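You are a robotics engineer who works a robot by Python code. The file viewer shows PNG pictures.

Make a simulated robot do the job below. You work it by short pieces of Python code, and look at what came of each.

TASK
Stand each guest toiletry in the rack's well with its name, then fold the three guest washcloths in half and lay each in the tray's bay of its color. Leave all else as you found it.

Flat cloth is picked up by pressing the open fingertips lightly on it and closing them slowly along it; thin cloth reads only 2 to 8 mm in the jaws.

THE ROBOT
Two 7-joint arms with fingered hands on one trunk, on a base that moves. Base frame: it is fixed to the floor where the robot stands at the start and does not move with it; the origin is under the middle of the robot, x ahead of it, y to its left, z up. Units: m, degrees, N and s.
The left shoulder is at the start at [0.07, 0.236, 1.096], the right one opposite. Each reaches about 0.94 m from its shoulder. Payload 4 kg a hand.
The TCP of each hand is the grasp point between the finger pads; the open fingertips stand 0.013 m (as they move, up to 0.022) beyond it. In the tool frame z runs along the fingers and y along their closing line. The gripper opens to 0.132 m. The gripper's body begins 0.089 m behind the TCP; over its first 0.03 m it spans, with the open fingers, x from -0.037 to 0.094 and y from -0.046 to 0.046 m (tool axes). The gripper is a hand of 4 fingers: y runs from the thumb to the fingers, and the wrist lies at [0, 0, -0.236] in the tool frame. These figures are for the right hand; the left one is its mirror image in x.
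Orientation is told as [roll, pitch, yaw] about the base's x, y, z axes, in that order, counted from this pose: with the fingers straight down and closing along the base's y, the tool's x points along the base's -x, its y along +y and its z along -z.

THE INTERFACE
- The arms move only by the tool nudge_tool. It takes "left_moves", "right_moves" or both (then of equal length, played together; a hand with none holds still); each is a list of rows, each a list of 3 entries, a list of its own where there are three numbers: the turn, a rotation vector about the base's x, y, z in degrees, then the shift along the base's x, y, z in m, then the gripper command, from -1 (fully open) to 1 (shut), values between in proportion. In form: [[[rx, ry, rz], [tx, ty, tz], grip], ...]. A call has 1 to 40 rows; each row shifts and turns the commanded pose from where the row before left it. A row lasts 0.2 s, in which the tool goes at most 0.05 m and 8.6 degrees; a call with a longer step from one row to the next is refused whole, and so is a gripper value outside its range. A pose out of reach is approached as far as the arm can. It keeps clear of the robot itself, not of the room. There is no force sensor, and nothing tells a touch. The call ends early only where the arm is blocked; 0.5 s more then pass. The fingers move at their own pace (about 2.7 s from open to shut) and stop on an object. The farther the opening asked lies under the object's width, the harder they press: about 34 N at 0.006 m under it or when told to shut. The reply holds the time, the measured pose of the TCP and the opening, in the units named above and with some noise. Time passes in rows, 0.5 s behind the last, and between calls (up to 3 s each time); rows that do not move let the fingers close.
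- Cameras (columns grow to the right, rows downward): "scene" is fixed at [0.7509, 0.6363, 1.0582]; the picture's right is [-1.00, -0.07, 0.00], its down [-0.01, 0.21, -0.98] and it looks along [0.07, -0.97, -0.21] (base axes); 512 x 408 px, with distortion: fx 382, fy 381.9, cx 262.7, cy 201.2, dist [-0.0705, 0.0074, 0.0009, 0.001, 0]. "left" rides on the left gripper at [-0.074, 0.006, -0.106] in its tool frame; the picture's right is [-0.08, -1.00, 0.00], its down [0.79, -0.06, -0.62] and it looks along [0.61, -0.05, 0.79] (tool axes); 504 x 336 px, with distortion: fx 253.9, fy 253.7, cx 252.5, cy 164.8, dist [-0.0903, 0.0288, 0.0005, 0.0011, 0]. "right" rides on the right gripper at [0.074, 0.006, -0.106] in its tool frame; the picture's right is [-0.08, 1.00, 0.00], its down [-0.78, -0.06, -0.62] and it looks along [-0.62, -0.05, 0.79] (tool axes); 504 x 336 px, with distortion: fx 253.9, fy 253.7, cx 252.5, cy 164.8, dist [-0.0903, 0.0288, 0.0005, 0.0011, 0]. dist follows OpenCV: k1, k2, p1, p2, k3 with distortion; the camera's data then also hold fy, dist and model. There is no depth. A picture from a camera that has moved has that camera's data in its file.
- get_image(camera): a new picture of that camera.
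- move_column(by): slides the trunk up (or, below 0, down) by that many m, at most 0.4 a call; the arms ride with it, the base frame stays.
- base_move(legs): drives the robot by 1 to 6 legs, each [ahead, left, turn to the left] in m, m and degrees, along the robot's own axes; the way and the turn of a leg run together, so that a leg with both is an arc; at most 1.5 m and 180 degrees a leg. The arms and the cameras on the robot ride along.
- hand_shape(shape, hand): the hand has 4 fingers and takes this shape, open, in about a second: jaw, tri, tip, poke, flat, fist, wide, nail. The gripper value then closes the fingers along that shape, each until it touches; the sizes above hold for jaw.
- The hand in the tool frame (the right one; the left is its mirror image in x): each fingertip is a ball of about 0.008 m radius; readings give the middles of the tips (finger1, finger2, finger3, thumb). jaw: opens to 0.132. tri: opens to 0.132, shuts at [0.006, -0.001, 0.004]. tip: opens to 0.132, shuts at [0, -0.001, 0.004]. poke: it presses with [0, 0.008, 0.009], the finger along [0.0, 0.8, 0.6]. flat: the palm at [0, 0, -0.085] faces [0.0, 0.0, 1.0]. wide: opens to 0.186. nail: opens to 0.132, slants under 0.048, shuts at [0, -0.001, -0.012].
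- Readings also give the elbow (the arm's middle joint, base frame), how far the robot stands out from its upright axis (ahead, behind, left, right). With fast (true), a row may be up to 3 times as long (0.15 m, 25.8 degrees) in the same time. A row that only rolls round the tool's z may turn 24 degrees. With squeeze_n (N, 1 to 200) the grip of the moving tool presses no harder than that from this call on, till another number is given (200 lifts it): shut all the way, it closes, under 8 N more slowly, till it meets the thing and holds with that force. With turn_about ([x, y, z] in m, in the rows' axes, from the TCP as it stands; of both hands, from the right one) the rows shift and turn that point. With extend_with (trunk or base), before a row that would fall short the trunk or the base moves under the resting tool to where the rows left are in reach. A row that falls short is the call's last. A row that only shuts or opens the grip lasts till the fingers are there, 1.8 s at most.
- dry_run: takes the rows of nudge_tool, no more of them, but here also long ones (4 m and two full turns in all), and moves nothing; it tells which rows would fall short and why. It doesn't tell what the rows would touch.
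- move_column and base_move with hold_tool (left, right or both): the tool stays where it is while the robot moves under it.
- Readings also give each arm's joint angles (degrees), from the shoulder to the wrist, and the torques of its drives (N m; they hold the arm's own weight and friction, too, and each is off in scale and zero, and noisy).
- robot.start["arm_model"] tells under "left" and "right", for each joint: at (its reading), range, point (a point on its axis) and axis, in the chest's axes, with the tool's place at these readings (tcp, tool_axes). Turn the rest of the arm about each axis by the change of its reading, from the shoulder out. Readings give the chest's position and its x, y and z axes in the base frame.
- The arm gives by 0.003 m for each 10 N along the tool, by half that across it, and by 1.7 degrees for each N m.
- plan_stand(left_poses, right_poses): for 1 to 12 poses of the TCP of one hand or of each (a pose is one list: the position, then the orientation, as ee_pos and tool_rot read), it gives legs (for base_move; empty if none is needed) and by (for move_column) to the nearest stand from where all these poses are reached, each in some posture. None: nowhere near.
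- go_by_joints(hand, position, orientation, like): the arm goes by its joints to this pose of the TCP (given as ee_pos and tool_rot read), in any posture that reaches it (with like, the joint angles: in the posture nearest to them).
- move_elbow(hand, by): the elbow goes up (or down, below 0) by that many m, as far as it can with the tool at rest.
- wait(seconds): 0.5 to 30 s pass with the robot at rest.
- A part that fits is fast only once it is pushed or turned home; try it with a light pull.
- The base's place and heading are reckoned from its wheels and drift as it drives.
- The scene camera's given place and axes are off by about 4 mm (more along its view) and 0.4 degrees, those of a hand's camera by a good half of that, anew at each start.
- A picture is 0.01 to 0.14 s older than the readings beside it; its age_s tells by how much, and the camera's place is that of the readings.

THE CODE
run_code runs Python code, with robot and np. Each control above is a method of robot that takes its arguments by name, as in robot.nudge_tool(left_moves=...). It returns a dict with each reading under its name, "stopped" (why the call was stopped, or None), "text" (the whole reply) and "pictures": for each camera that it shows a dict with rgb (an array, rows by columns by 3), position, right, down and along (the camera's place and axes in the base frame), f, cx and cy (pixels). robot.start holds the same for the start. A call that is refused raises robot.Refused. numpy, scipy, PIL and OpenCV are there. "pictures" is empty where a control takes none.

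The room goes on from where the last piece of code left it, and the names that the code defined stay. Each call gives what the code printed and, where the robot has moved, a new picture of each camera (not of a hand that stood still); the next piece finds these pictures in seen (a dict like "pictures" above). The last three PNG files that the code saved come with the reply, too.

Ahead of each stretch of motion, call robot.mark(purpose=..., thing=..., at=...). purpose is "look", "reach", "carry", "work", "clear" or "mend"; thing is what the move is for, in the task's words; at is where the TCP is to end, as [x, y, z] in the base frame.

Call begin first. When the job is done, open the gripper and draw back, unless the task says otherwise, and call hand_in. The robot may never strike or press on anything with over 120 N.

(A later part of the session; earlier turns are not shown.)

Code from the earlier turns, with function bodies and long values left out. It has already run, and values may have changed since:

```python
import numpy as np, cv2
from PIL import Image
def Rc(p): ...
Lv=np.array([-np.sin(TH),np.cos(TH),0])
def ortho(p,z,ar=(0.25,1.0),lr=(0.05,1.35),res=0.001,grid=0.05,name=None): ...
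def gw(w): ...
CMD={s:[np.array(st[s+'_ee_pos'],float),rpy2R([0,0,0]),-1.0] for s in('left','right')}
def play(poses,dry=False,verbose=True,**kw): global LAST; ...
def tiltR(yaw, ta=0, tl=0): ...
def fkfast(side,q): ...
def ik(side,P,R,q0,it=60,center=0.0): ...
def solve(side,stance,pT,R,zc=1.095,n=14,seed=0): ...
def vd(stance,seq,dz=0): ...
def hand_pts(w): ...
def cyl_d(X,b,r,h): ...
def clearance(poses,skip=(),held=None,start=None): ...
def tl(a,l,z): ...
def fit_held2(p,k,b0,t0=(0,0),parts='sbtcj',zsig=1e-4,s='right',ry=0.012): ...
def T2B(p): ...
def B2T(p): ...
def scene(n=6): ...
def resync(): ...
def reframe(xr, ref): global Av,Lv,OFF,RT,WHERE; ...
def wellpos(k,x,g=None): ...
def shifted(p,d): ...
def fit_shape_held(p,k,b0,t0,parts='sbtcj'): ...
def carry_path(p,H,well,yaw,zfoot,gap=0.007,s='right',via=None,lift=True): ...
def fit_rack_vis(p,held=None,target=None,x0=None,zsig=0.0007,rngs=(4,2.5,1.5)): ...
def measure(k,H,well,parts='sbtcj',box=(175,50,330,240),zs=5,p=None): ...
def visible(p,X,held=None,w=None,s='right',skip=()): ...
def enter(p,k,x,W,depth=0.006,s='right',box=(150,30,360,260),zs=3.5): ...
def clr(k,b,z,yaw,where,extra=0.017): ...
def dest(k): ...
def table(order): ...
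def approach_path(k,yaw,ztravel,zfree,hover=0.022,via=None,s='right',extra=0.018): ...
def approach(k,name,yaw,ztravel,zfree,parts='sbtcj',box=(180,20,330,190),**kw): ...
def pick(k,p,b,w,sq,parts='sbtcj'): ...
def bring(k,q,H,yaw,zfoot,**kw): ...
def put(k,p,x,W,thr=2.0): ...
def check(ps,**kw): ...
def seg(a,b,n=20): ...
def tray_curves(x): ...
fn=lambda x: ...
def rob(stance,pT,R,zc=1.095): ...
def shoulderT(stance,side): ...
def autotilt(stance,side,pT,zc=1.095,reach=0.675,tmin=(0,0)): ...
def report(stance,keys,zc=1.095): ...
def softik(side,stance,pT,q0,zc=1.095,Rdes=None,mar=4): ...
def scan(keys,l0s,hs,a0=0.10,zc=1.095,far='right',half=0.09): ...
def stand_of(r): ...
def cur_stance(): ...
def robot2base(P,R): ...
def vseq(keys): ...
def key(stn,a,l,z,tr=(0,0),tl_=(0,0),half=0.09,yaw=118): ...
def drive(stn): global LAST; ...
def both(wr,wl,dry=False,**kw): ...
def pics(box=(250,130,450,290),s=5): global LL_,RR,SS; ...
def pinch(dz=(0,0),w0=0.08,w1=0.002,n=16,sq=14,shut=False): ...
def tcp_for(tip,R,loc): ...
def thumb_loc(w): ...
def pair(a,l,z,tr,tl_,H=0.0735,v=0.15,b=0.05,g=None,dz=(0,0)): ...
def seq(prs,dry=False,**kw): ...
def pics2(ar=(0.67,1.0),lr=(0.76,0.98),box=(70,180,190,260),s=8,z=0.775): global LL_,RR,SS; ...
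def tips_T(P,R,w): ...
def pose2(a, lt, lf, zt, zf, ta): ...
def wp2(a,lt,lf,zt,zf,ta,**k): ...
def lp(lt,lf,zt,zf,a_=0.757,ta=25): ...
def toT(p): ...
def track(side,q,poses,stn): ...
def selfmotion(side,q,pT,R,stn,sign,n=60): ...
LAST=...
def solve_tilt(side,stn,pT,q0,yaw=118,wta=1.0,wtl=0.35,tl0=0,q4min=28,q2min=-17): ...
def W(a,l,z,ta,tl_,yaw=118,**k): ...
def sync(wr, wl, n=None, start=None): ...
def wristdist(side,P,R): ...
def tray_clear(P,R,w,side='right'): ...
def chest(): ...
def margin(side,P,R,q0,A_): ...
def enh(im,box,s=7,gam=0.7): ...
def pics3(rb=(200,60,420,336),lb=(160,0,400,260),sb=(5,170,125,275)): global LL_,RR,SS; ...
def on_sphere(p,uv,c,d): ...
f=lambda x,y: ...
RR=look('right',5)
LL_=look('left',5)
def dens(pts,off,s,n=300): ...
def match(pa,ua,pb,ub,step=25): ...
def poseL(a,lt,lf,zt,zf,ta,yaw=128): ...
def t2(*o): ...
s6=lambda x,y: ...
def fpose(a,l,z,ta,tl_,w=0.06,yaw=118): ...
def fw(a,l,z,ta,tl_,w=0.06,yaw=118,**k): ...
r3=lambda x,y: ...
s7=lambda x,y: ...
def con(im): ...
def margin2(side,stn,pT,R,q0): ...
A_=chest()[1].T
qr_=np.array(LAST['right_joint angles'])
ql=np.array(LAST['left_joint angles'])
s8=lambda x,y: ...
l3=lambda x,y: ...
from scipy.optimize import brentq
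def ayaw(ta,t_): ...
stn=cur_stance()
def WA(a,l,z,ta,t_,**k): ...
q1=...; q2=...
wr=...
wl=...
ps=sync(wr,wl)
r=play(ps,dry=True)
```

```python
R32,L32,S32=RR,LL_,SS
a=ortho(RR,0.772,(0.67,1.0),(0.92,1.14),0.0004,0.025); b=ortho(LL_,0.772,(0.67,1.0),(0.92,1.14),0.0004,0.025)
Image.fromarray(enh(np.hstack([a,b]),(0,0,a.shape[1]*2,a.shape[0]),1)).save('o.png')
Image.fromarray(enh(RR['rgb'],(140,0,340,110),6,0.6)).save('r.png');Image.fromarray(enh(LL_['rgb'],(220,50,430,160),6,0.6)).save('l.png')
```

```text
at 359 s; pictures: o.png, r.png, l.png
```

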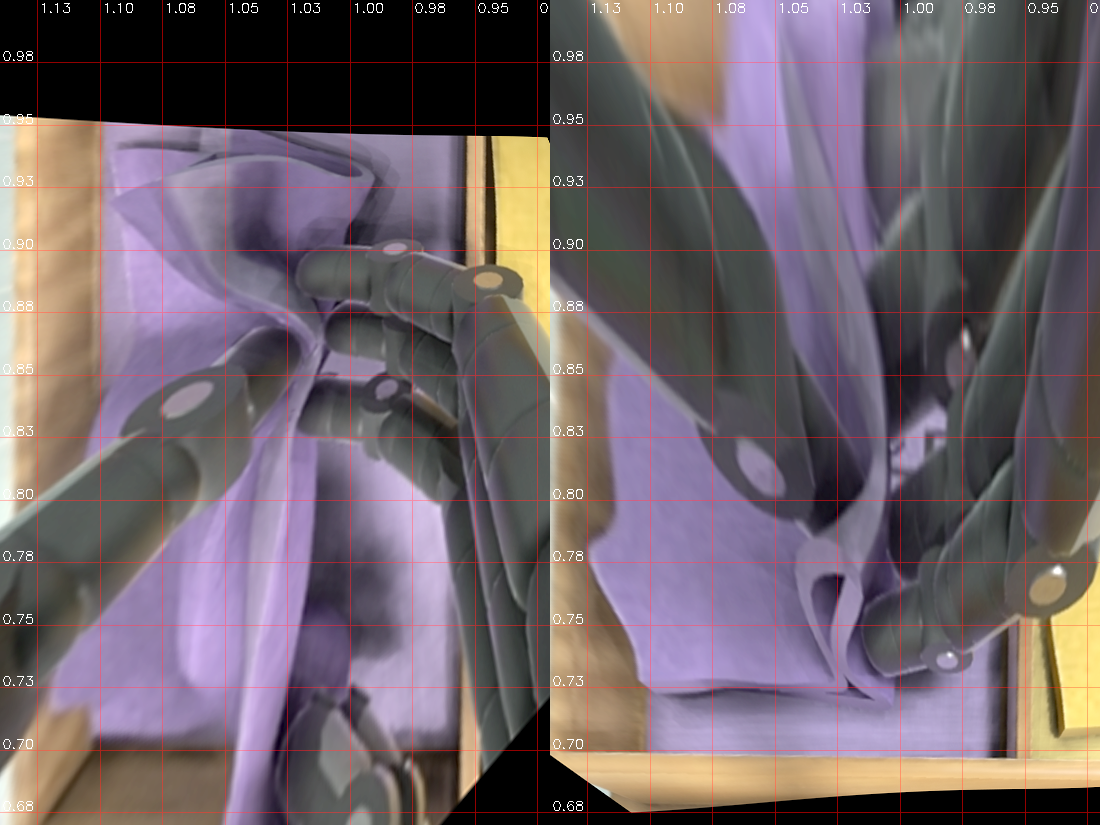

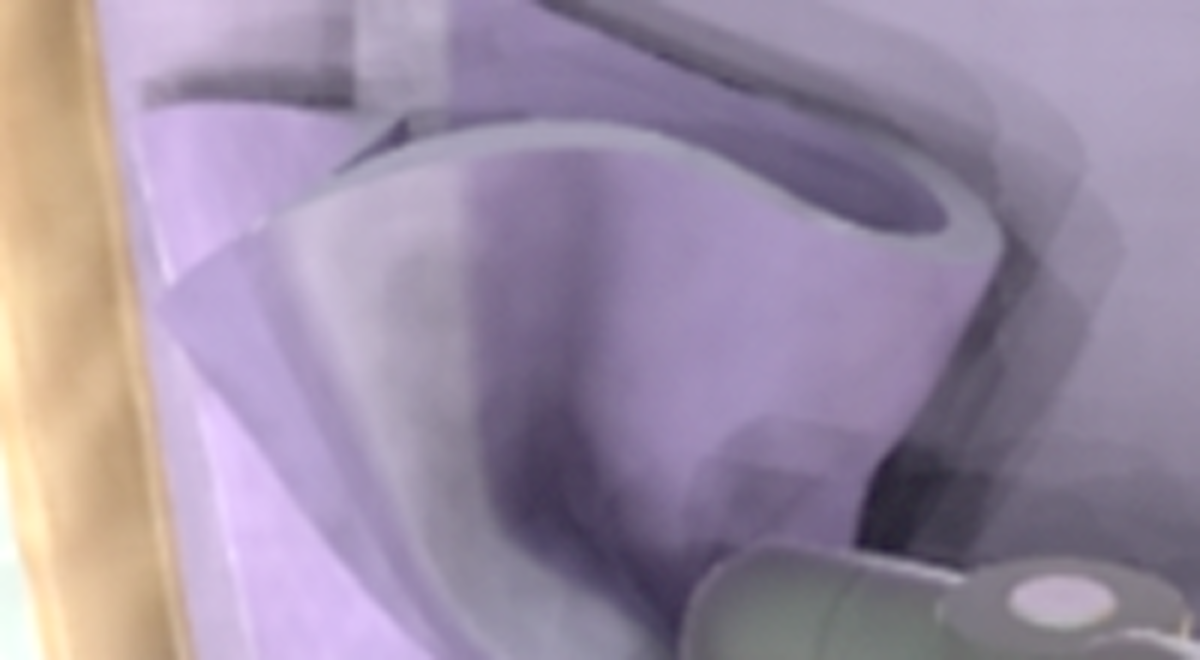

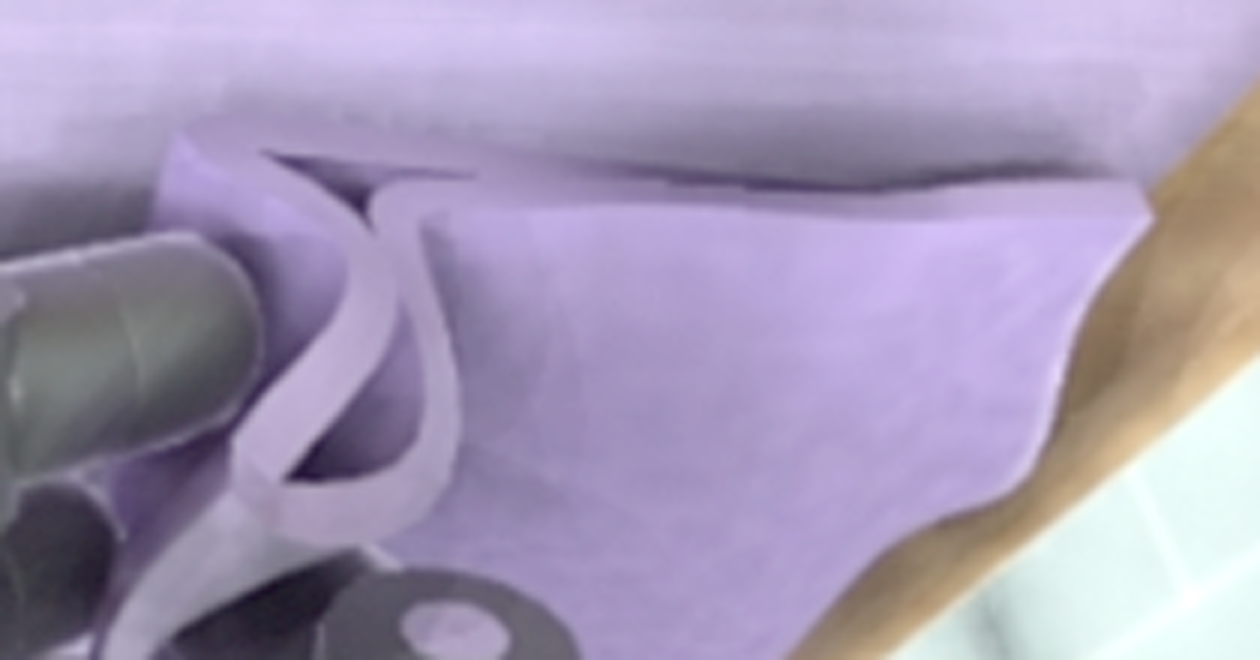

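```python
def WB(a,l,z,ta,t_,dy=0,**k): return W(a,l,z,ta,t_,ayaw(ta,t_)+dy,**k)
wr=[WB(0.878,1.035,0.842,11,39,v=0.09),WB(0.878,1.075,0.882,13,46,v=0.09),WB(0.878,1.104,0.888,14,50,v=0.06),WB(0.878,1.100,0.871,14,49,v=0.05),WB(0.878,1.062,0.855,13,44,-3,v=0.06),WB(0.878,1.030,0.832,11,39,-7,v=0.06),WB(0.878,0.996,0.805,9,33,-11,v=0.05)]
wl=[WB(0.741,1.037,0.840,28,20,v=0.09),WB(0.741,1.075,0.882,29,28,v=0.09),WB(0.741,1.102,0.888,30,33,v=0.06),WB(0.741,1.098,0.871,30,32,v=0.05),WB(0.741,1.062,0.854,29,26,v=0.06),WB(0.741,1.030,0.830,28,20,v=0.06),WB(0.741,0.995,0.802,27,13,v=0.05)]
ps=sync(wr,wl)
q1,q2=np.array(LAST['right_joint angles']),np.array(LAST['left_joint angles'])
C=chest()[0];A_=chest()[1].T
for a,b in zip(ps['right'],ps['left']):
    q1,e1=margin('right',a[0],a[1],q1,A_); q2,e2=margin('left',b[0],b[1],q2,A_)
    print(B2T(a[0]).round(3),B2T(b[0]).round(3),q1,e1,q2,e2,tray_clear(a[0],a[1],0.006),tray_clear(b[0],b[1],0.006,'left'))
r=play(ps,dry=True)
```

```text
[0.878 1.01  0.813] [0.741 1.01  0.809] [  95.   18. -122.   36.  -35.   29.  -98.] 0.0 [  99.  -17. -125.   39.  -49.   12.   26.] 0.0 (0.0223, 0.0288) (0.0154, 0.0232)
[0.878 1.02  0.825] [0.741 1.021 0.822] [  96.   18. -122.   36.  -34.   29.  -98.] 0.0 [ 100.  -17. -125.   39.  -50.   12.   26.] 0.0 (0.0344, 0.0439) (0.0283, 0.0294)
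[0.878 1.032 0.838] [0.741 1.033 0.835] [  96.   18. -121.   36.  -32.   28.  -97.] 0.0 [ 101.  -17. -125.   38.  -51.   11.   26.] 0.0 (0.0465, 0.0592) (0.0411, 0.0377)
[0.878 1.043 0.85 ] [0.741 1.045 0.848] [  96.   17. -121.   35.  -31.   28.  -97.] 0.0 [ 102.  -18. -125.   37.  -52.   10.   26.] 0.0 (0.0586, 0.0742) (0.0538, 0.0476)
[0.878 1.056 0.863] [0.741 1.056 0.862] [  96.   16. -121.   34.  -29.   29.  -96.] 0.0 [ 103.  -18. -125.   36.  -54.    9.   25.] 0.0 (0.0706, 0.0742) (0.0665, 0.0584)
[0.878 1.069 0.874] [0.741 1.069 0.874] [  96.   15. -120.   33.  -27.   29.  -96.] 0.0 [ 103.  -19. -126.   34.  -55.    8.   24.] 0.0 (0.0818, 0.0756) (0.0783, 0.069)
[0.878 1.08  0.881] [0.741 1.079 0.881] [  95.   14. -120.   30.  -25.   30.  -96.] 0.0 [ 103.  -19. -126.   32.  -56.    7.   23.] 0.0 (0.0887, 0.0771) (0.0855, 0.0756)
[0.878 1.091 0.885] [0.741 1.09  0.885] [  94.   12. -119.   25.  -24.   31.  -97.] 0.0 [ 102.  -19. -126.   31.  -56.    6.   22.] 0.0 (0.0924, 0.0775) (0.0892, 0.0755)
[0.878 1.101 0.884] [0.741 1.099 0.884] [  92.    9. -119.   19.  -23.   34.  -98.] 0.0 [ 101.  -20. -126.   29.  -56.    4.   21.] 0.0 (0.091, 0.0744) (0.0877, 0.0718)
[0.878 1.1   0.875] [0.741 1.098 0.875] [  91.    8. -118.   17.  -24.   34.  -99.] 0.0 [ 101.  -19. -126.   30.  -55.    4.   21.] 0.0 (0.0821, 0.0657) (0.0788, 0.0633)
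[0.878 1.092 0.868] [0.741 1.09  0.868] [  92.   11. -119.   24.  -23.   31.  -97.] 0.0 [ 101.  -19. -125.   31.  -55.    4.   22.] 0.0 (0.0756, 0.0608) (0.072, 0.059)
[0.878 1.081 0.863] [0.741 1.08  0.863] [  93.   13. -120.   28.  -24.   29.  -95.] 0.0 [ 101.  -18. -125.   33.  -54.    5.   23.] 0.0 (0.0708, 0.0597) (0.0668, 0.0584)
[0.878 1.071 0.858] [0.741 1.07  0.858] [  94.   15. -120.   32.  -26.   28.  -94.] 0.0 [ 101.  -18. -125.   35.  -54.    6.   24.] 0.0 (0.0663, 0.0609) (0.0619, 0.0547)
[0.878 1.06  0.853] [0.741 1.06  0.852] [  95.   16. -120.   34.  -27.   27.  -93.] 0.0 [ 101.  -18. -125.   36.  -53.    7.   25.] 0.0 (0.0613, 0.0632) (0.0564, 0.05)
[0.878 1.05  0.847] [0.741 1.05  0.845] [  95.   17. -121.   36.  -28.   27.  -92.] 0.0 [ 101.  -18. -125.   37.  -53.    8.   26.] 0.0 (0.0557, 0.0665) (0.0502, 0.0449)
[0.878 1.041 0.84 ] [0.741 1.041 0.838] [  96.   18. -121.   37.  -29.   27.  -91.] 0.0 [ 101.  -18. -125.   38.  -52.    8.   26.] 0.0 (0.0496, 0.066) (0.0435, 0.0397)
[0.878 1.032 0.833] [0.741 1.032 0.831] [  96.   19. -121.   38.  -30.   27.  -90.] 0.0 [ 101.  -18. -125.   39.  -52.    9.   27.] 0.0 (0.0433, 0.0569) (0.0366, 0.0348)
[0.878 1.024 0.827] [0.741 1.024 0.825] [  96.   19. -121.   38.  -32.   27.  -89.] 0.0 [ 101.  -18. -125.   39.  -51.   10.   27.] 0.0 (0.0377, 0.0491) (0.0306, 0.0309)
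[0.878 1.016 0.821] [0.741 1.016 0.819] [  96.   19. -122.   39.  -33.   27.  -89.] 0.0 [ 100.  -18. -125.   40.  -50.   11.   27.] 0.0 (0.0323, 0.0405) (0.0248, 0.0278)
[0.878 1.009 0.815] [0.741 1.008 0.813] [  96.   20. -122.   39.  -34.   27.  -88.] 0.0 [ 100.  -18. -125.   40.  -50.   11.   27.] 0.0 (0.0269, 0.0316) (0.019, 0.0249)
[0.878 1.002 0.809] [0.741 1.001 0.807] [  96.   20. -122.   39.  -35.   28.  -88.] 0.0 [  99.  -18. -125.   40.  -49.   12.   28.] 0.0 (0.0214, 0.0229) (0.0132, 0.0221)
[0.878 0.996 0.805] [0.741 0.995 0.802] [  95.   20. -122.   39.  -36.   28.  -87.] 0.0 [  99.  -18. -125.   40.  -49.   12.   28.] 0.0 (0.0173, 0.0165) (0.0087, 0.016)
22 rows: every row is in reach
left fingertips at the last pose, as now bent (base frame): [[1.216, -0.173, 0.789], [1.219, -0.197, 0.795], [1.232, -0.213, 0.807], [1.234, -0.185, 0.803]]
right fingertips at the last pose, as now bent (base frame): [[1.293, -0.333, 0.797], [1.283, -0.312, 0.79], [1.282, -0.288, 0.796], [1.298, -0.306, 0.806]]
at 359 s; pictures: scene
```

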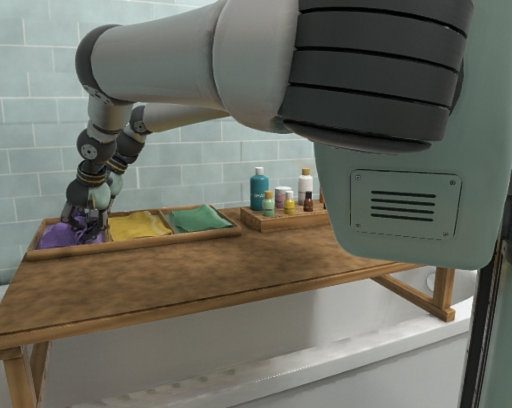

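```python
wr=[WB(0.877,1.035,0.843,11,40,v=0.09),WB(0.875,1.075,0.886,15,48,v=0.09),WB(0.873,1.104,0.891,17,53,v=0.06),WB(0.873,1.101,0.871,17,52,v=0.05),WB(0.873,1.062,0.855,13,45,-3,v=0.06),WB(0.873,1.030,0.832,10,38,-7,v=0.06),WB(0.873,0.996,0.805,8,31,-11,v=0.05)]
wl=[WB(0.740,1.037,0.841,28,20,v=0.09),WB(0.738,1.075,0.886,29,28,v=0.09),WB(0.736,1.102,0.891,30,33,v=0.06),WB(0.736,1.099,0.871,30,32,v=0.05),WB(0.736,1.062,0.854,28,26,v=0.06),WB(0.736,1.030,0.830,27,20,v=0.06),WB(0.736,0.995,0.802,26,13,v=0.05)]
ps=sync(wr,wl)
q1,q2=np.array(LAST['right_joint angles']),np.array(LAST['left_joint angles']); Q=[]
for a,b in zip(ps['right'],ps['left']):
    q1,e1=margin('right',a[0],a[1],q1,A_); q2,e2=margin('left',b[0],b[1],q2,A_); Q.append([q1[3],q1[2],e1,q2[3],q2[1],e2])
Q=np.array(Q); print(Q.min(0),Q.max(0))
robot.mark(purpose='mend',thing='purple washcloth',at=[float(x) for x in ps['right'][-1][0]])
r=play(ps,dry=True)
if 'fall short' not in r['text'] and Q[:,0].min()>=25:
    play(ps)
    pics3(rb=(60,0,440,336),lb=(80,0,480,336),sb=(0,190,140,280))
    a=ortho(RR,0.772,(0.67,1.0),(0.92,1.14),0.0004,0.025); b=ortho(LL_,0.772,(0.67,1.0),(0.92,1.14),0.0004,0.025)
    Image.fromarray(enh(np.hstack([a,b]),(0,0,a.shape[1]*2,a.shape[0]),1)).save('s.png')
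    Image.fromarray(enh(RR['rgb'],(60,0,440,336),3)).save('r.png');Image.fromarray(enh(LL_['rgb'],(80,0,480,336),3)).save('l.png')
```

```text
[  33. -123.    0.   34.  -18.    0.] [  39. -119.    0.   41.  -17.    0.]
22 rows: every row is in reach
left fingertips at the last pose, as now bent (base frame): [[1.213, -0.169, 0.789], [1.216, -0.193, 0.795], [1.229, -0.208, 0.806], [1.231, -0.181, 0.803]]
right fingertips at the last pose, as now bent (base frame): [[1.29, -0.329, 0.797], [1.279, -0.308, 0.79], [1.279, -0.284, 0.797], [1.296, -0.302, 0.806]]
t 364.1 stopped None
right pos [ 1.2898 -0.305   0.8046] T [0.8719 0.9966 0.8046] rot [-31.9, 1.4, 107.8] w 0.0049 err [-0.      0.0013 -0.0004] 
  q [95.3, 18.6, -119.3, 36.8, -41.1, 28.0, -90.0] tau [27.53, 1.54, 3.09, -5.32, 1.21, -0.56, 0.08] elbow [0.8443, -0.2654, 1.1082] 
  tips [[0.0235, 0.0105, 0.0036], [-0.0001, 0.0173, 0.0052], [-0.0236, 0.0081, 0.0039], [0.0003, -0.0056, 0.0015]]
left pos [ 1.2253 -0.1844  0.8022] T [0.7351 0.9962 0.8022] rot [-12.1, 25.3, 117.3] w 0.004 err [0.0007 0.0014 0.0002] 
  q [98.6, -16.4, -120.1, 40.4, -53.0, 9.9, 24.3] tau [23.08, 2.84, 2.77, -4.4, 0.06, -0.43, 0.4] elbow [0.9646, 0.1512, 1.1248] 
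  tips [[-0.0233, 0.0055, 0.0037], [0.0, 0.014, 0.0062], [0.0233, 0.0088, 0.0051], [-0.0005, -0.0062, 0.0012]]
right [0.8728 0.9969 0.8047]
left [0.737  0.9958 0.802 ]
at 364 s; pictures: scene, right, left, s.png, r.png, l.png
```

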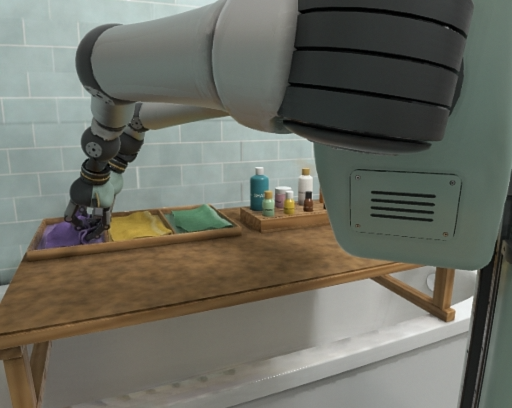

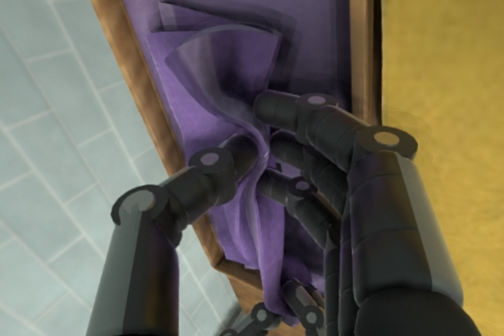

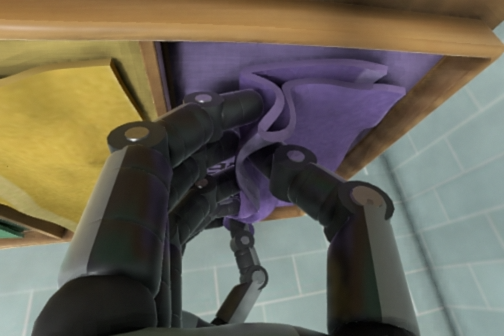

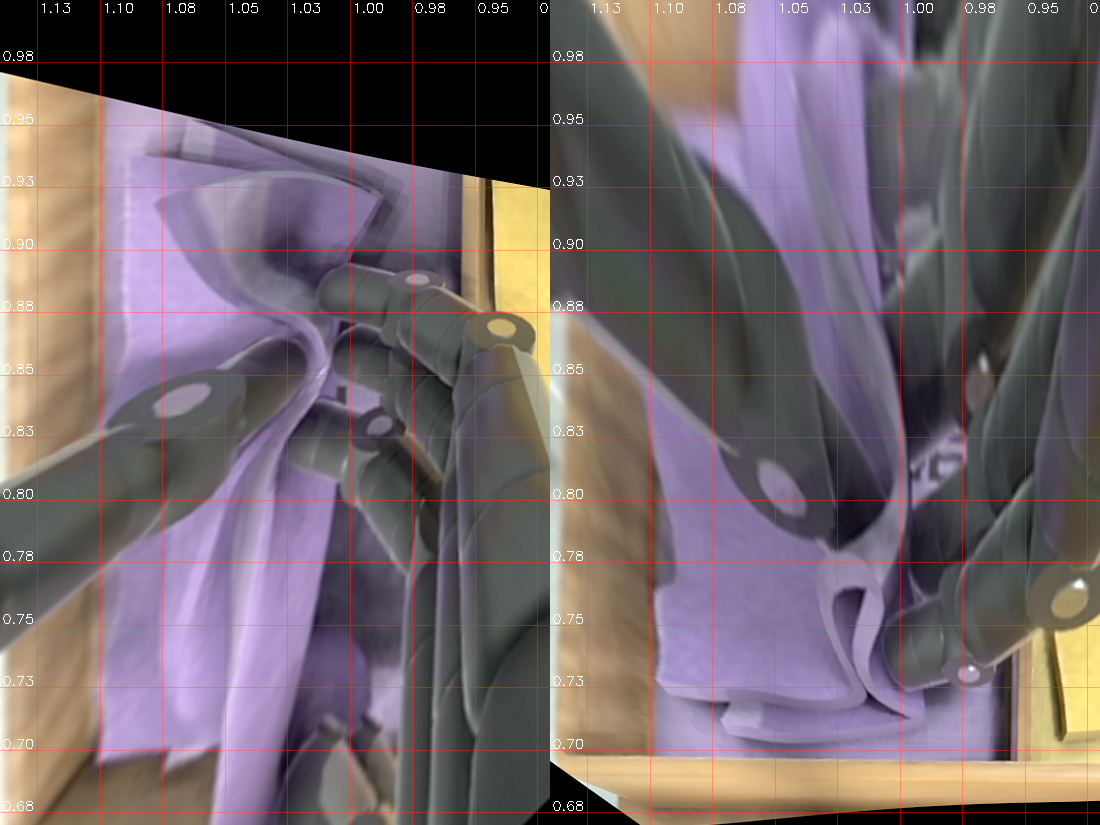

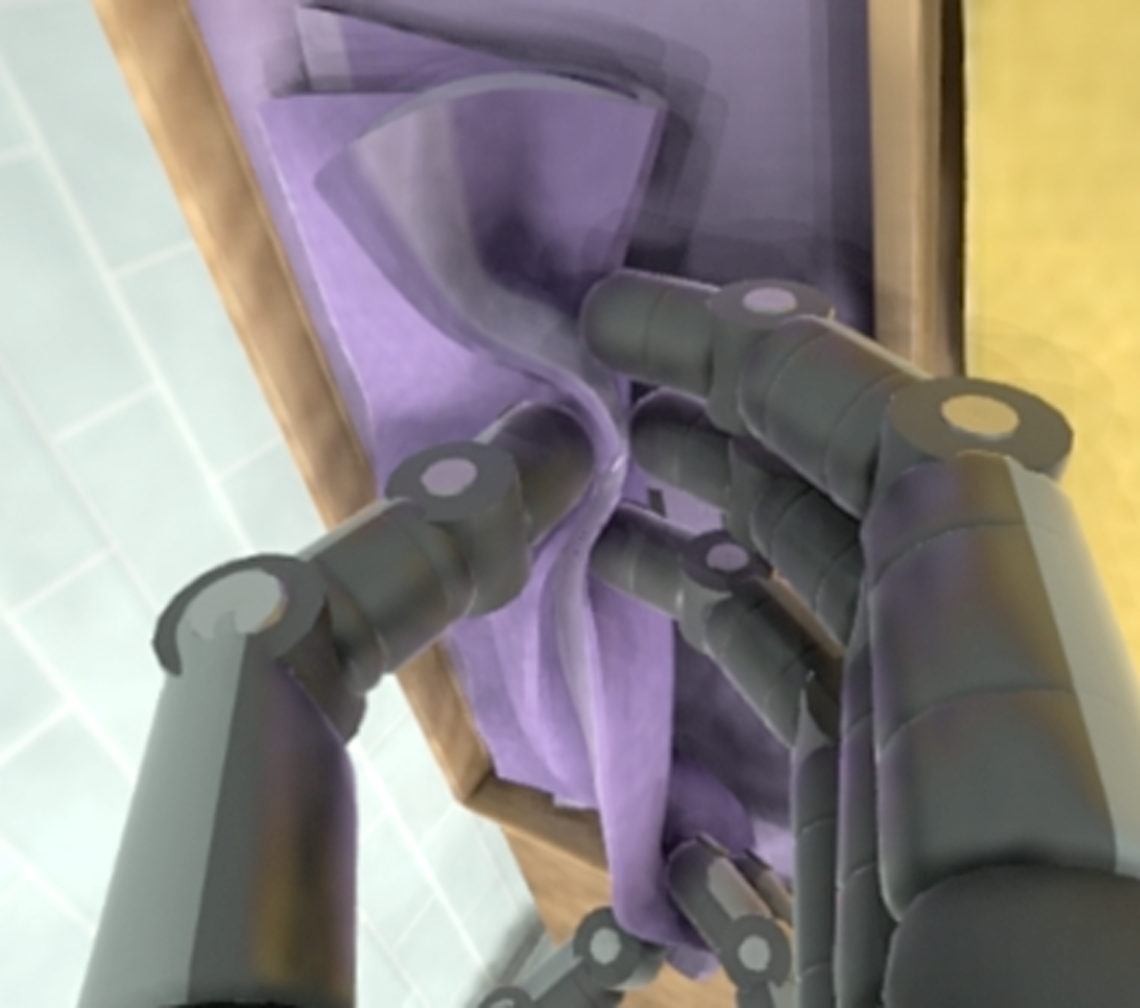

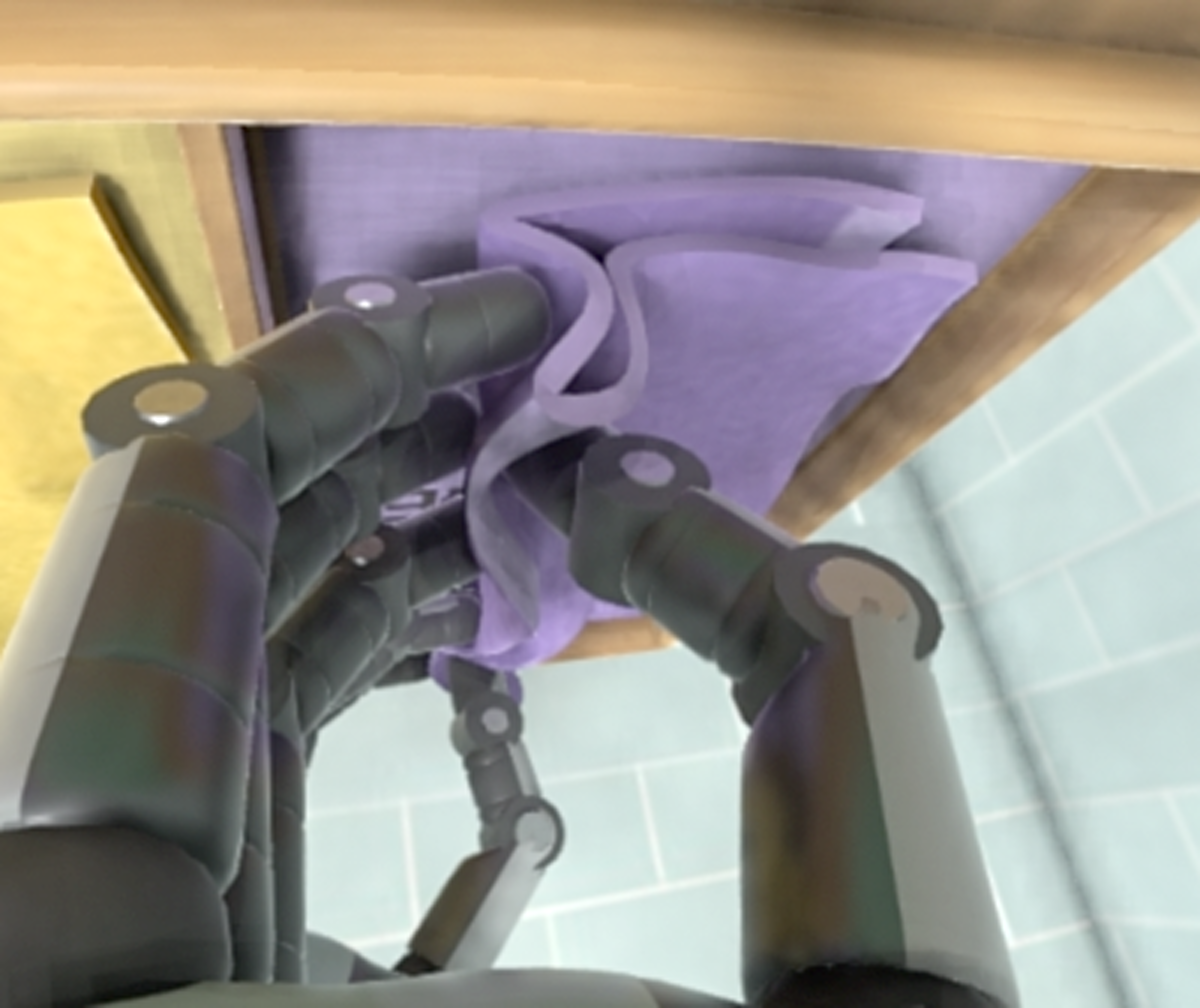

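```python
def tpose(a,l,z,ta,t_,w,dy=0):
    R=tiltR(ayaw(ta,t_)+dy,ta,t_); return tl(a,l,z)-R@np.array([0,-w/2-0.010,0.0038]),R
for s in ('right','left'): print(s,tips_T(CMD[s][0],CMD[s][1],0.002).round(3)[3])
KR=[(0.873,1.0055,0.8075,8,31,0.004,-11),(0.873,1.003,0.813,12,26,0.018,-9),(0.873,0.992,0.819,16,20,0.030,-7)]
KL=[(0.737,1.005,0.802,26,13,0.004,0),(0.737,1.003,0.807,26,9,0.018,0),(0.737,0.992,0.811,26,4,0.030,0)]
ps={'right':[],'left':[]}
q1,q2=np.array(LAST['right_joint angles']),np.array(LAST['left_joint angles'])
for k in range(2):
    for u in (0.25,0.5,0.75,1):
        for s,K in (('right',KR),('left',KL)):
            x=np.array(K[k])*(1-u)+np.array(K[k+1])*u; P,R=tpose(*x); ps[s].append([P,R,gw(x[5])])
        a,b=ps['right'][-1],ps['left'][-1]
        q1,e1=margin('right',a[0],a[1],q1,A_); q2,e2=margin('left',b[0],b[1],q2,A_)
        print(B2T(a[0]).round(3),B2T(b[0]).round(3),q1,e1,q2,e2,tray_clear(a[0],a[1],x[5]),tray_clear(b[0],b[1],x[5],'left'))
print(tips_T(a[0],a[1],0.03).round(3),tips_T(b[0],b[1],0.03).round(3))
r=play(ps,dry=True)
```

```text
right [0.875 1.007 0.808]
left [0.737 1.007 0.801]
[0.871 0.991 0.805] [0.736 0.99  0.804] [  97.   19. -123.   39.  -40.   28.  -88.] 0.0 [  99.  -17. -123.   41.  -50.   13.   27.] 0.0 (0.0171, 0.0167) (0.0112, 0.0155)
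[0.871 0.989 0.806] [0.736 0.988 0.805] [  97.   18. -123.   39.  -41.   26.  -89.] 0.0 [ 100.  -17. -125.   42.  -49.   15.   28.] 0.0 (0.0166, 0.0157) (0.0122, 0.0135)
[0.871 0.987 0.807] [0.736 0.986 0.807] [  98.   18. -124.   40.  -42.   25.  -89.] 0.0 [ 100.  -17. -125.   42.  -48.   15.   28.] 0.0 (0.0163, 0.0146) (0.0133, 0.0115)
[0.871 0.984 0.808] [0.736 0.984 0.808] [  98.   17. -124.   40.  -44.   24.  -90.] 0.0 [ 101.  -16. -125.   42.  -48.   16.   28.] 0.0 (0.0162, 0.0126) (0.0146, 0.0091)
[0.871 0.98  0.809] [0.736 0.979 0.809] [  99.   17. -124.   41.  -45.   23.  -91.] 0.0 [ 101.  -16. -124.   43.  -47.   17.   29.] 0.0 (0.0167, 0.0097) (0.0158, 0.0052)
[0.871 0.976 0.811] [0.736 0.975 0.81 ] [  99.   17. -124.   42.  -47.   22.  -91.] 0.0 [ 101.  -16. -124.   43.  -47.   18.   29.] 0.0 (0.0173, 0.0067) (0.0172, 0.0021)
[0.871 0.972 0.812] [0.736 0.971 0.811] [ 100.   17. -125.   43.  -48.   20.  -92.] 0.0 [ 101.  -15. -124.   44.  -46.   19.   29.] 0.0 (0.0182, 0.0031) (0.0187, 0.0017)
[0.871 0.967 0.814] [0.736 0.967 0.813] [ 100.   16. -125.   43.  -50.   19.  -92.] 0.0 [ 102.  -15. -124.   44.  -46.   20.   29.] 0.0 (0.0192, 0.0022) (0.0203, 0.0033)
[[0.893 0.945 0.806]
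 [0.871 0.948 0.801]
 [0.849 0.951 0.796]
 [0.873 0.992 0.819]] [[0.759 0.944 0.817]
 [0.738 0.944 0.807]
 [0.717 0.945 0.797]
 [0.737 0.992 0.811]]
8 rows: every row is in reach
left fingertips at the last pose, as now bent (base frame): [[1.187, -0.182, 0.801], [1.19, -0.205, 0.807], [1.203, -0.221, 0.818], [1.206, -0.194, 0.813]]
right fingertips at the last pose, as now bent (base frame): [[1.264, -0.342, 0.811], [1.252, -0.323, 0.801], [1.251, -0.298, 0.801], [1.27, -0.314, 0.813]]
at 364 s; pictures: scene
```

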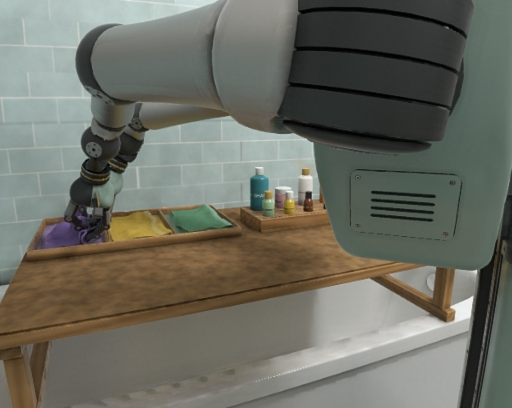

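```python
KR=[(0.873,1.011,0.8105,8,31,0.012,-11),(0.873,1.004,0.816,12,26,0.021,-9),(0.873,0.992,0.822,16,20,0.030,-7)]
KL=[(0.737,1.011,0.803,26,13,0.012,0),(0.737,1.004,0.810,26,9,0.021,0),(0.737,0.992,0.814,26,4,0.030,0)]
ps={s:[[CMD[s][0],CMD[s][1],gw(0.012)]] for s in ('right','left')}
for k in range(2):
    for u in (0.33,0.67,1):
        for s,K in (('right',KR),('left',KL)):
            x=np.array(K[k])*(1-u)+np.array(K[k+1])*u; P,R=tpose(*x); ps[s].append([P,R,gw(x[5])])
        a,b=ps['right'][-1],ps['left'][-1]
        print(B2T(a[0]).round(3),B2T(b[0]).round(3),tray_clear(a[0],a[1],x[5]),tray_clear(b[0],b[1],x[5],'left'))
robot.mark(purpose='clear',thing='purple washcloth',at=[float(x) for x in ps['right'][-1][0]])
r=play(ps,dry=True)
if 'fall short' not in r['text']:
    play(ps)
    pics3(rb=(60,0,440,336),lb=(80,0,480,336),sb=(0,190,140,280))
    Image.fromarray(enh(RR['rgb'],(60,0,440,336),3)).save('r.png');Image.fromarray(enh(LL_['rgb'],(80,0,480,336),3)).save('l.png')
```

```text
[0.87  0.992 0.807] [0.736 0.991 0.806] (0.0168, 0.0158) (0.0121, 0.014)
[0.871 0.988 0.808] [0.736 0.987 0.808] (0.0172, 0.0148) (0.0146, 0.0116)
[0.871 0.984 0.81 ] [0.736 0.983 0.811] (0.0178, 0.0131) (0.0172, 0.0092)
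[0.871 0.979 0.812] [0.736 0.978 0.812] (0.019, 0.0097) (0.019, 0.0051)
[0.871 0.973 0.814] [0.736 0.972 0.814] (0.0205, 0.0059) (0.0211, 0.0042)
[0.871 0.967 0.817] [0.736 0.967 0.816] (0.0222, 0.0052) (0.0233, 0.0063)
7 rows: every row is in reach
left fingertips at the last pose, as now bent (base frame): [[1.187, -0.182, 0.804], [1.189, -0.205, 0.81], [1.203, -0.221, 0.821], [1.206, -0.194, 0.816]]
right fingertips at the last pose, as now bent (base frame): [[1.263, -0.342, 0.814], [1.252, -0.323, 0.804], [1.251, -0.298, 0.804], [1.27, -0.314, 0.816]]
t 367.1 stopped None
right pos [ 1.2626 -0.3149  0.8165] T [0.8678 0.9679 0.8165] rot [-21.4, 13.0, 110.1] w 0.0292 err [-0.001   0.003  -0.0001] 
  q [101.8, 17.0, -125.1, 45.9, -49.8, 18.5, -90.9] tau [25.69, 0.52, 4.23, -4.4, 0.88, -0.35, 0.06] elbow [0.8444, -0.2558, 1.1477] 
  tips [[0.0234, 0.0228, 0.0059], [0.0002, 0.0228, 0.0064], [-0.0232, 0.0233, 0.006], [0.0005, -0.0248, 0.0037]]
left pos [ 1.2012 -0.1951  0.8167] T [0.7332 0.9699 0.8167] rot [-4.0, 25.5, 117.3] w 0.0291 err [0.0016 0.0036 0.0009] 
  q [99.7, -13.3, -115.6, 43.4, -52.4, 14.7, 22.6] tau [23.21, 1.89, 3.02, -5.05, 0.67, -0.32, 0.23] elbow [0.9727, 0.1653, 1.1365] 
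  tips [[-0.0229, 0.0229, 0.0047], [0.0003, 0.0233, 0.0053], [0.0236, 0.0232, 0.0052], [0.0001, -0.0252, 0.0027]]
right [0.8678 0.9694 0.816 ]
left [0.7351 0.9697 0.815 ]
at 367 s; pictures: scene, right, left, s.png, r.png, l.png
```

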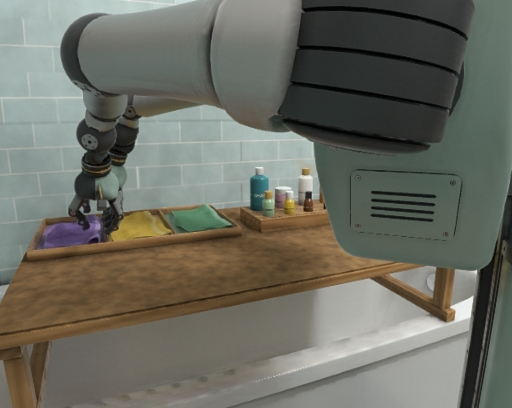

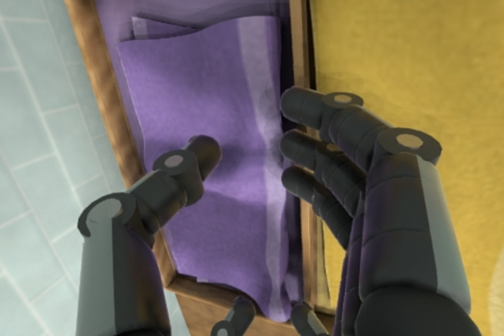

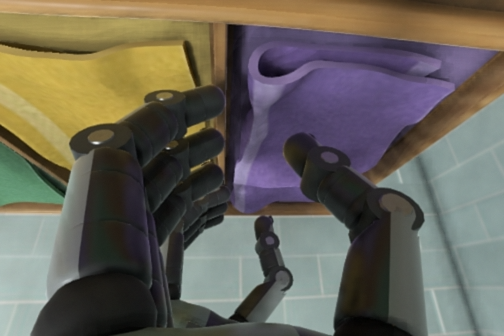

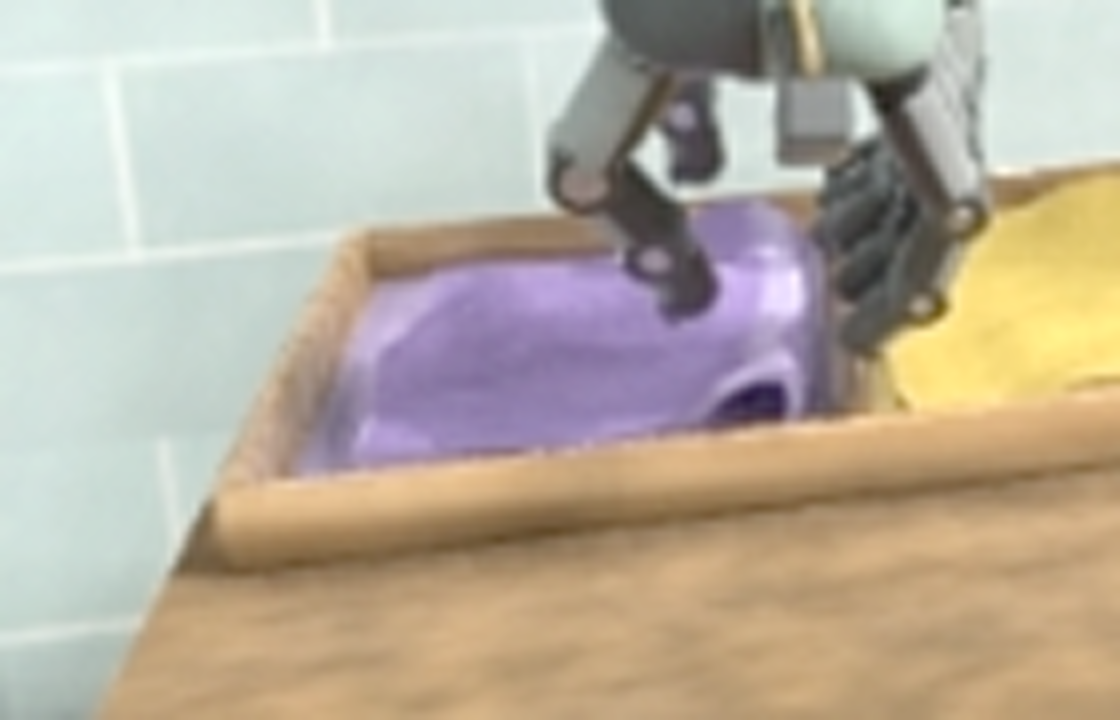

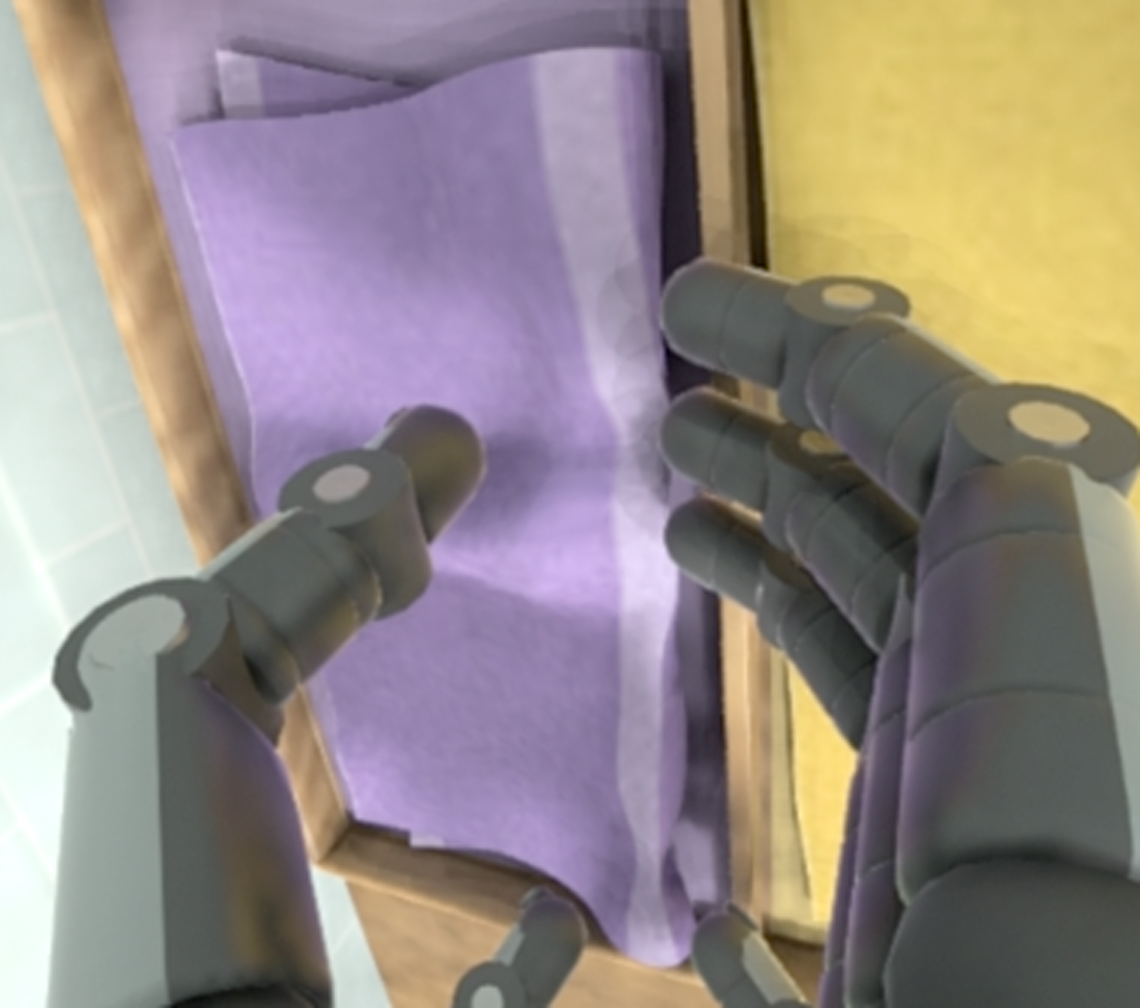

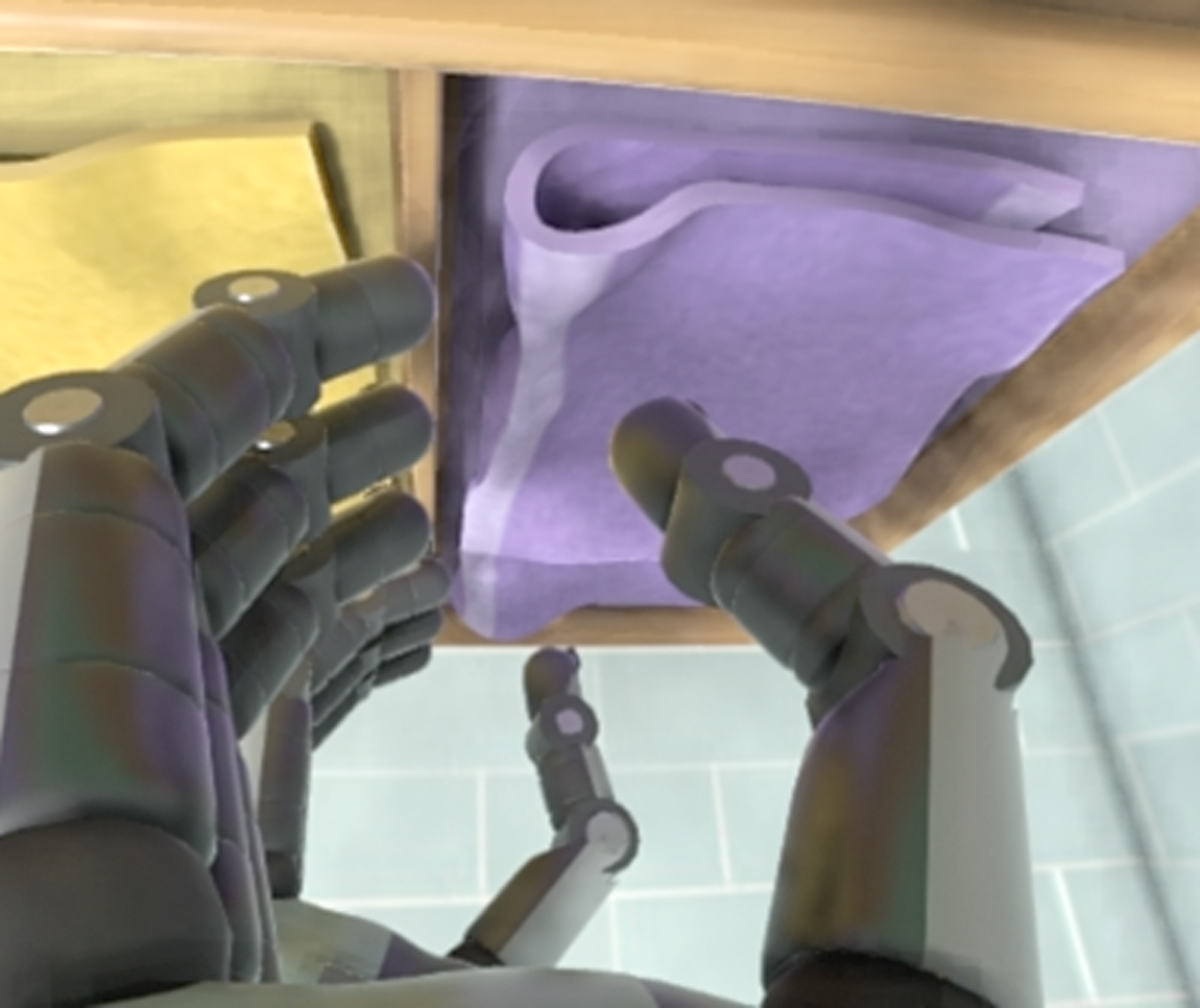

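```python
wr=[WB(0.868,0.965,0.86,18,24,-5,v=0.12),WB(0.84,0.90,0.94,14,20,0,v=0.2,g=-1.0)]
wl=[WB(0.733,0.965,0.86,25,6,v=0.12),WB(0.67,0.90,0.94,16,3,v=0.2,g=-1.0)]
ps=sync(wr,wl)
q1,q2=np.array(LAST['right_joint angles']),np.array(LAST['left_joint angles']); Q=[]
for a,b in zip(ps['right'],ps['left']):
    q1,e1=margin('right',a[0],a[1],q1,A_); q2,e2=margin('left',b[0],b[1],q2,A_); Q.append([q1[3],q1[2],e1,q2[3],q2[1],e2])
Q=np.array(Q); print(Q.min(0),Q.max(0))
robot.mark(purpose='clear',thing='purple washcloth',at=[float(x) for x in ps['right'][-1][0]])
r=play(ps,dry=True)
if 'fall short' not in r['text'] and Q[:,0].min()>=25:
    play(ps)
    pics3(rb=(0,0,504,336),lb=(0,0,504,336),sb=(10,180,260,280))
    Image.fromarray(enh(RR['rgb'],(0,0,504,336),3)).save('r.png');Image.fromarray(enh(LL_['rgb'],(0,0,504,336),3)).save('l.png');Image.fromarray(enh(SS['rgb'],(10,180,260,280),6)).save('s.png')
```

```text
[  47. -126.    0.   44.  -16.    0.] [  68. -125.    0.   61.  -15.    0.]
7 rows: every row is in reach
left fingertips at the last pose, as now bent (base frame): [[1.081, -0.162, 0.929], [1.091, -0.182, 0.935], [1.101, -0.201, 0.941], [1.133, -0.159, 0.938]]
right fingertips at the last pose, as now bent (base frame): [[1.183, -0.352, 0.933], [1.174, -0.332, 0.926], [1.163, -0.312, 0.921], [1.211, -0.308, 0.944]]
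t 369.1 stopped None
right pos [ 1.1913 -0.3194  0.9387] T [0.8383 0.9028 0.9387] rot [-19.7, 13.6, 116.8] w 0.1171 err [ 0.0017  0.0028 -0.0013] 
  q [119.0, 29.9, -122.7, 68.3, -60.2, 18.5, -94.7] tau [22.86, -1.05, 5.86, -4.24, 0.71, -0.27, -0.01] elbow [0.7723, -0.3102, 1.2323] 
  tips [[0.0226, 0.0702, 0.0048], [-0.0003, 0.0704, 0.0046], [-0.0228, 0.0705, 0.005], [0.0003, -0.0681, 0.0037]]
left pos [ 1.1119 -0.1682  0.9413] T [0.6676 0.9037 0.9413] rot [-2.9, 15.8, 117.3] w 0.1172 err [0.0021 0.0039 0.0013] 
  q [115.0, -12.5, -106.2, 54.3, -72.1, 23.1, 26.8] tau [20.19, 5.06, 3.52, -5.89, 0.32, -0.34, 0.26] elbow [0.9584, 0.1758, 1.2281] 
  tips [[-0.0227, 0.0708, 0.0046], [0.0, 0.0696, 0.0046], [0.0228, 0.0699, 0.0048], [-0.0001, -0.0703, 0.0032]]
right [0.8388 0.9003 0.9389]
left [0.668  0.9042 0.94  ]
at 369 s; pictures: scene, right, left, r.png, l.png, s.png
```

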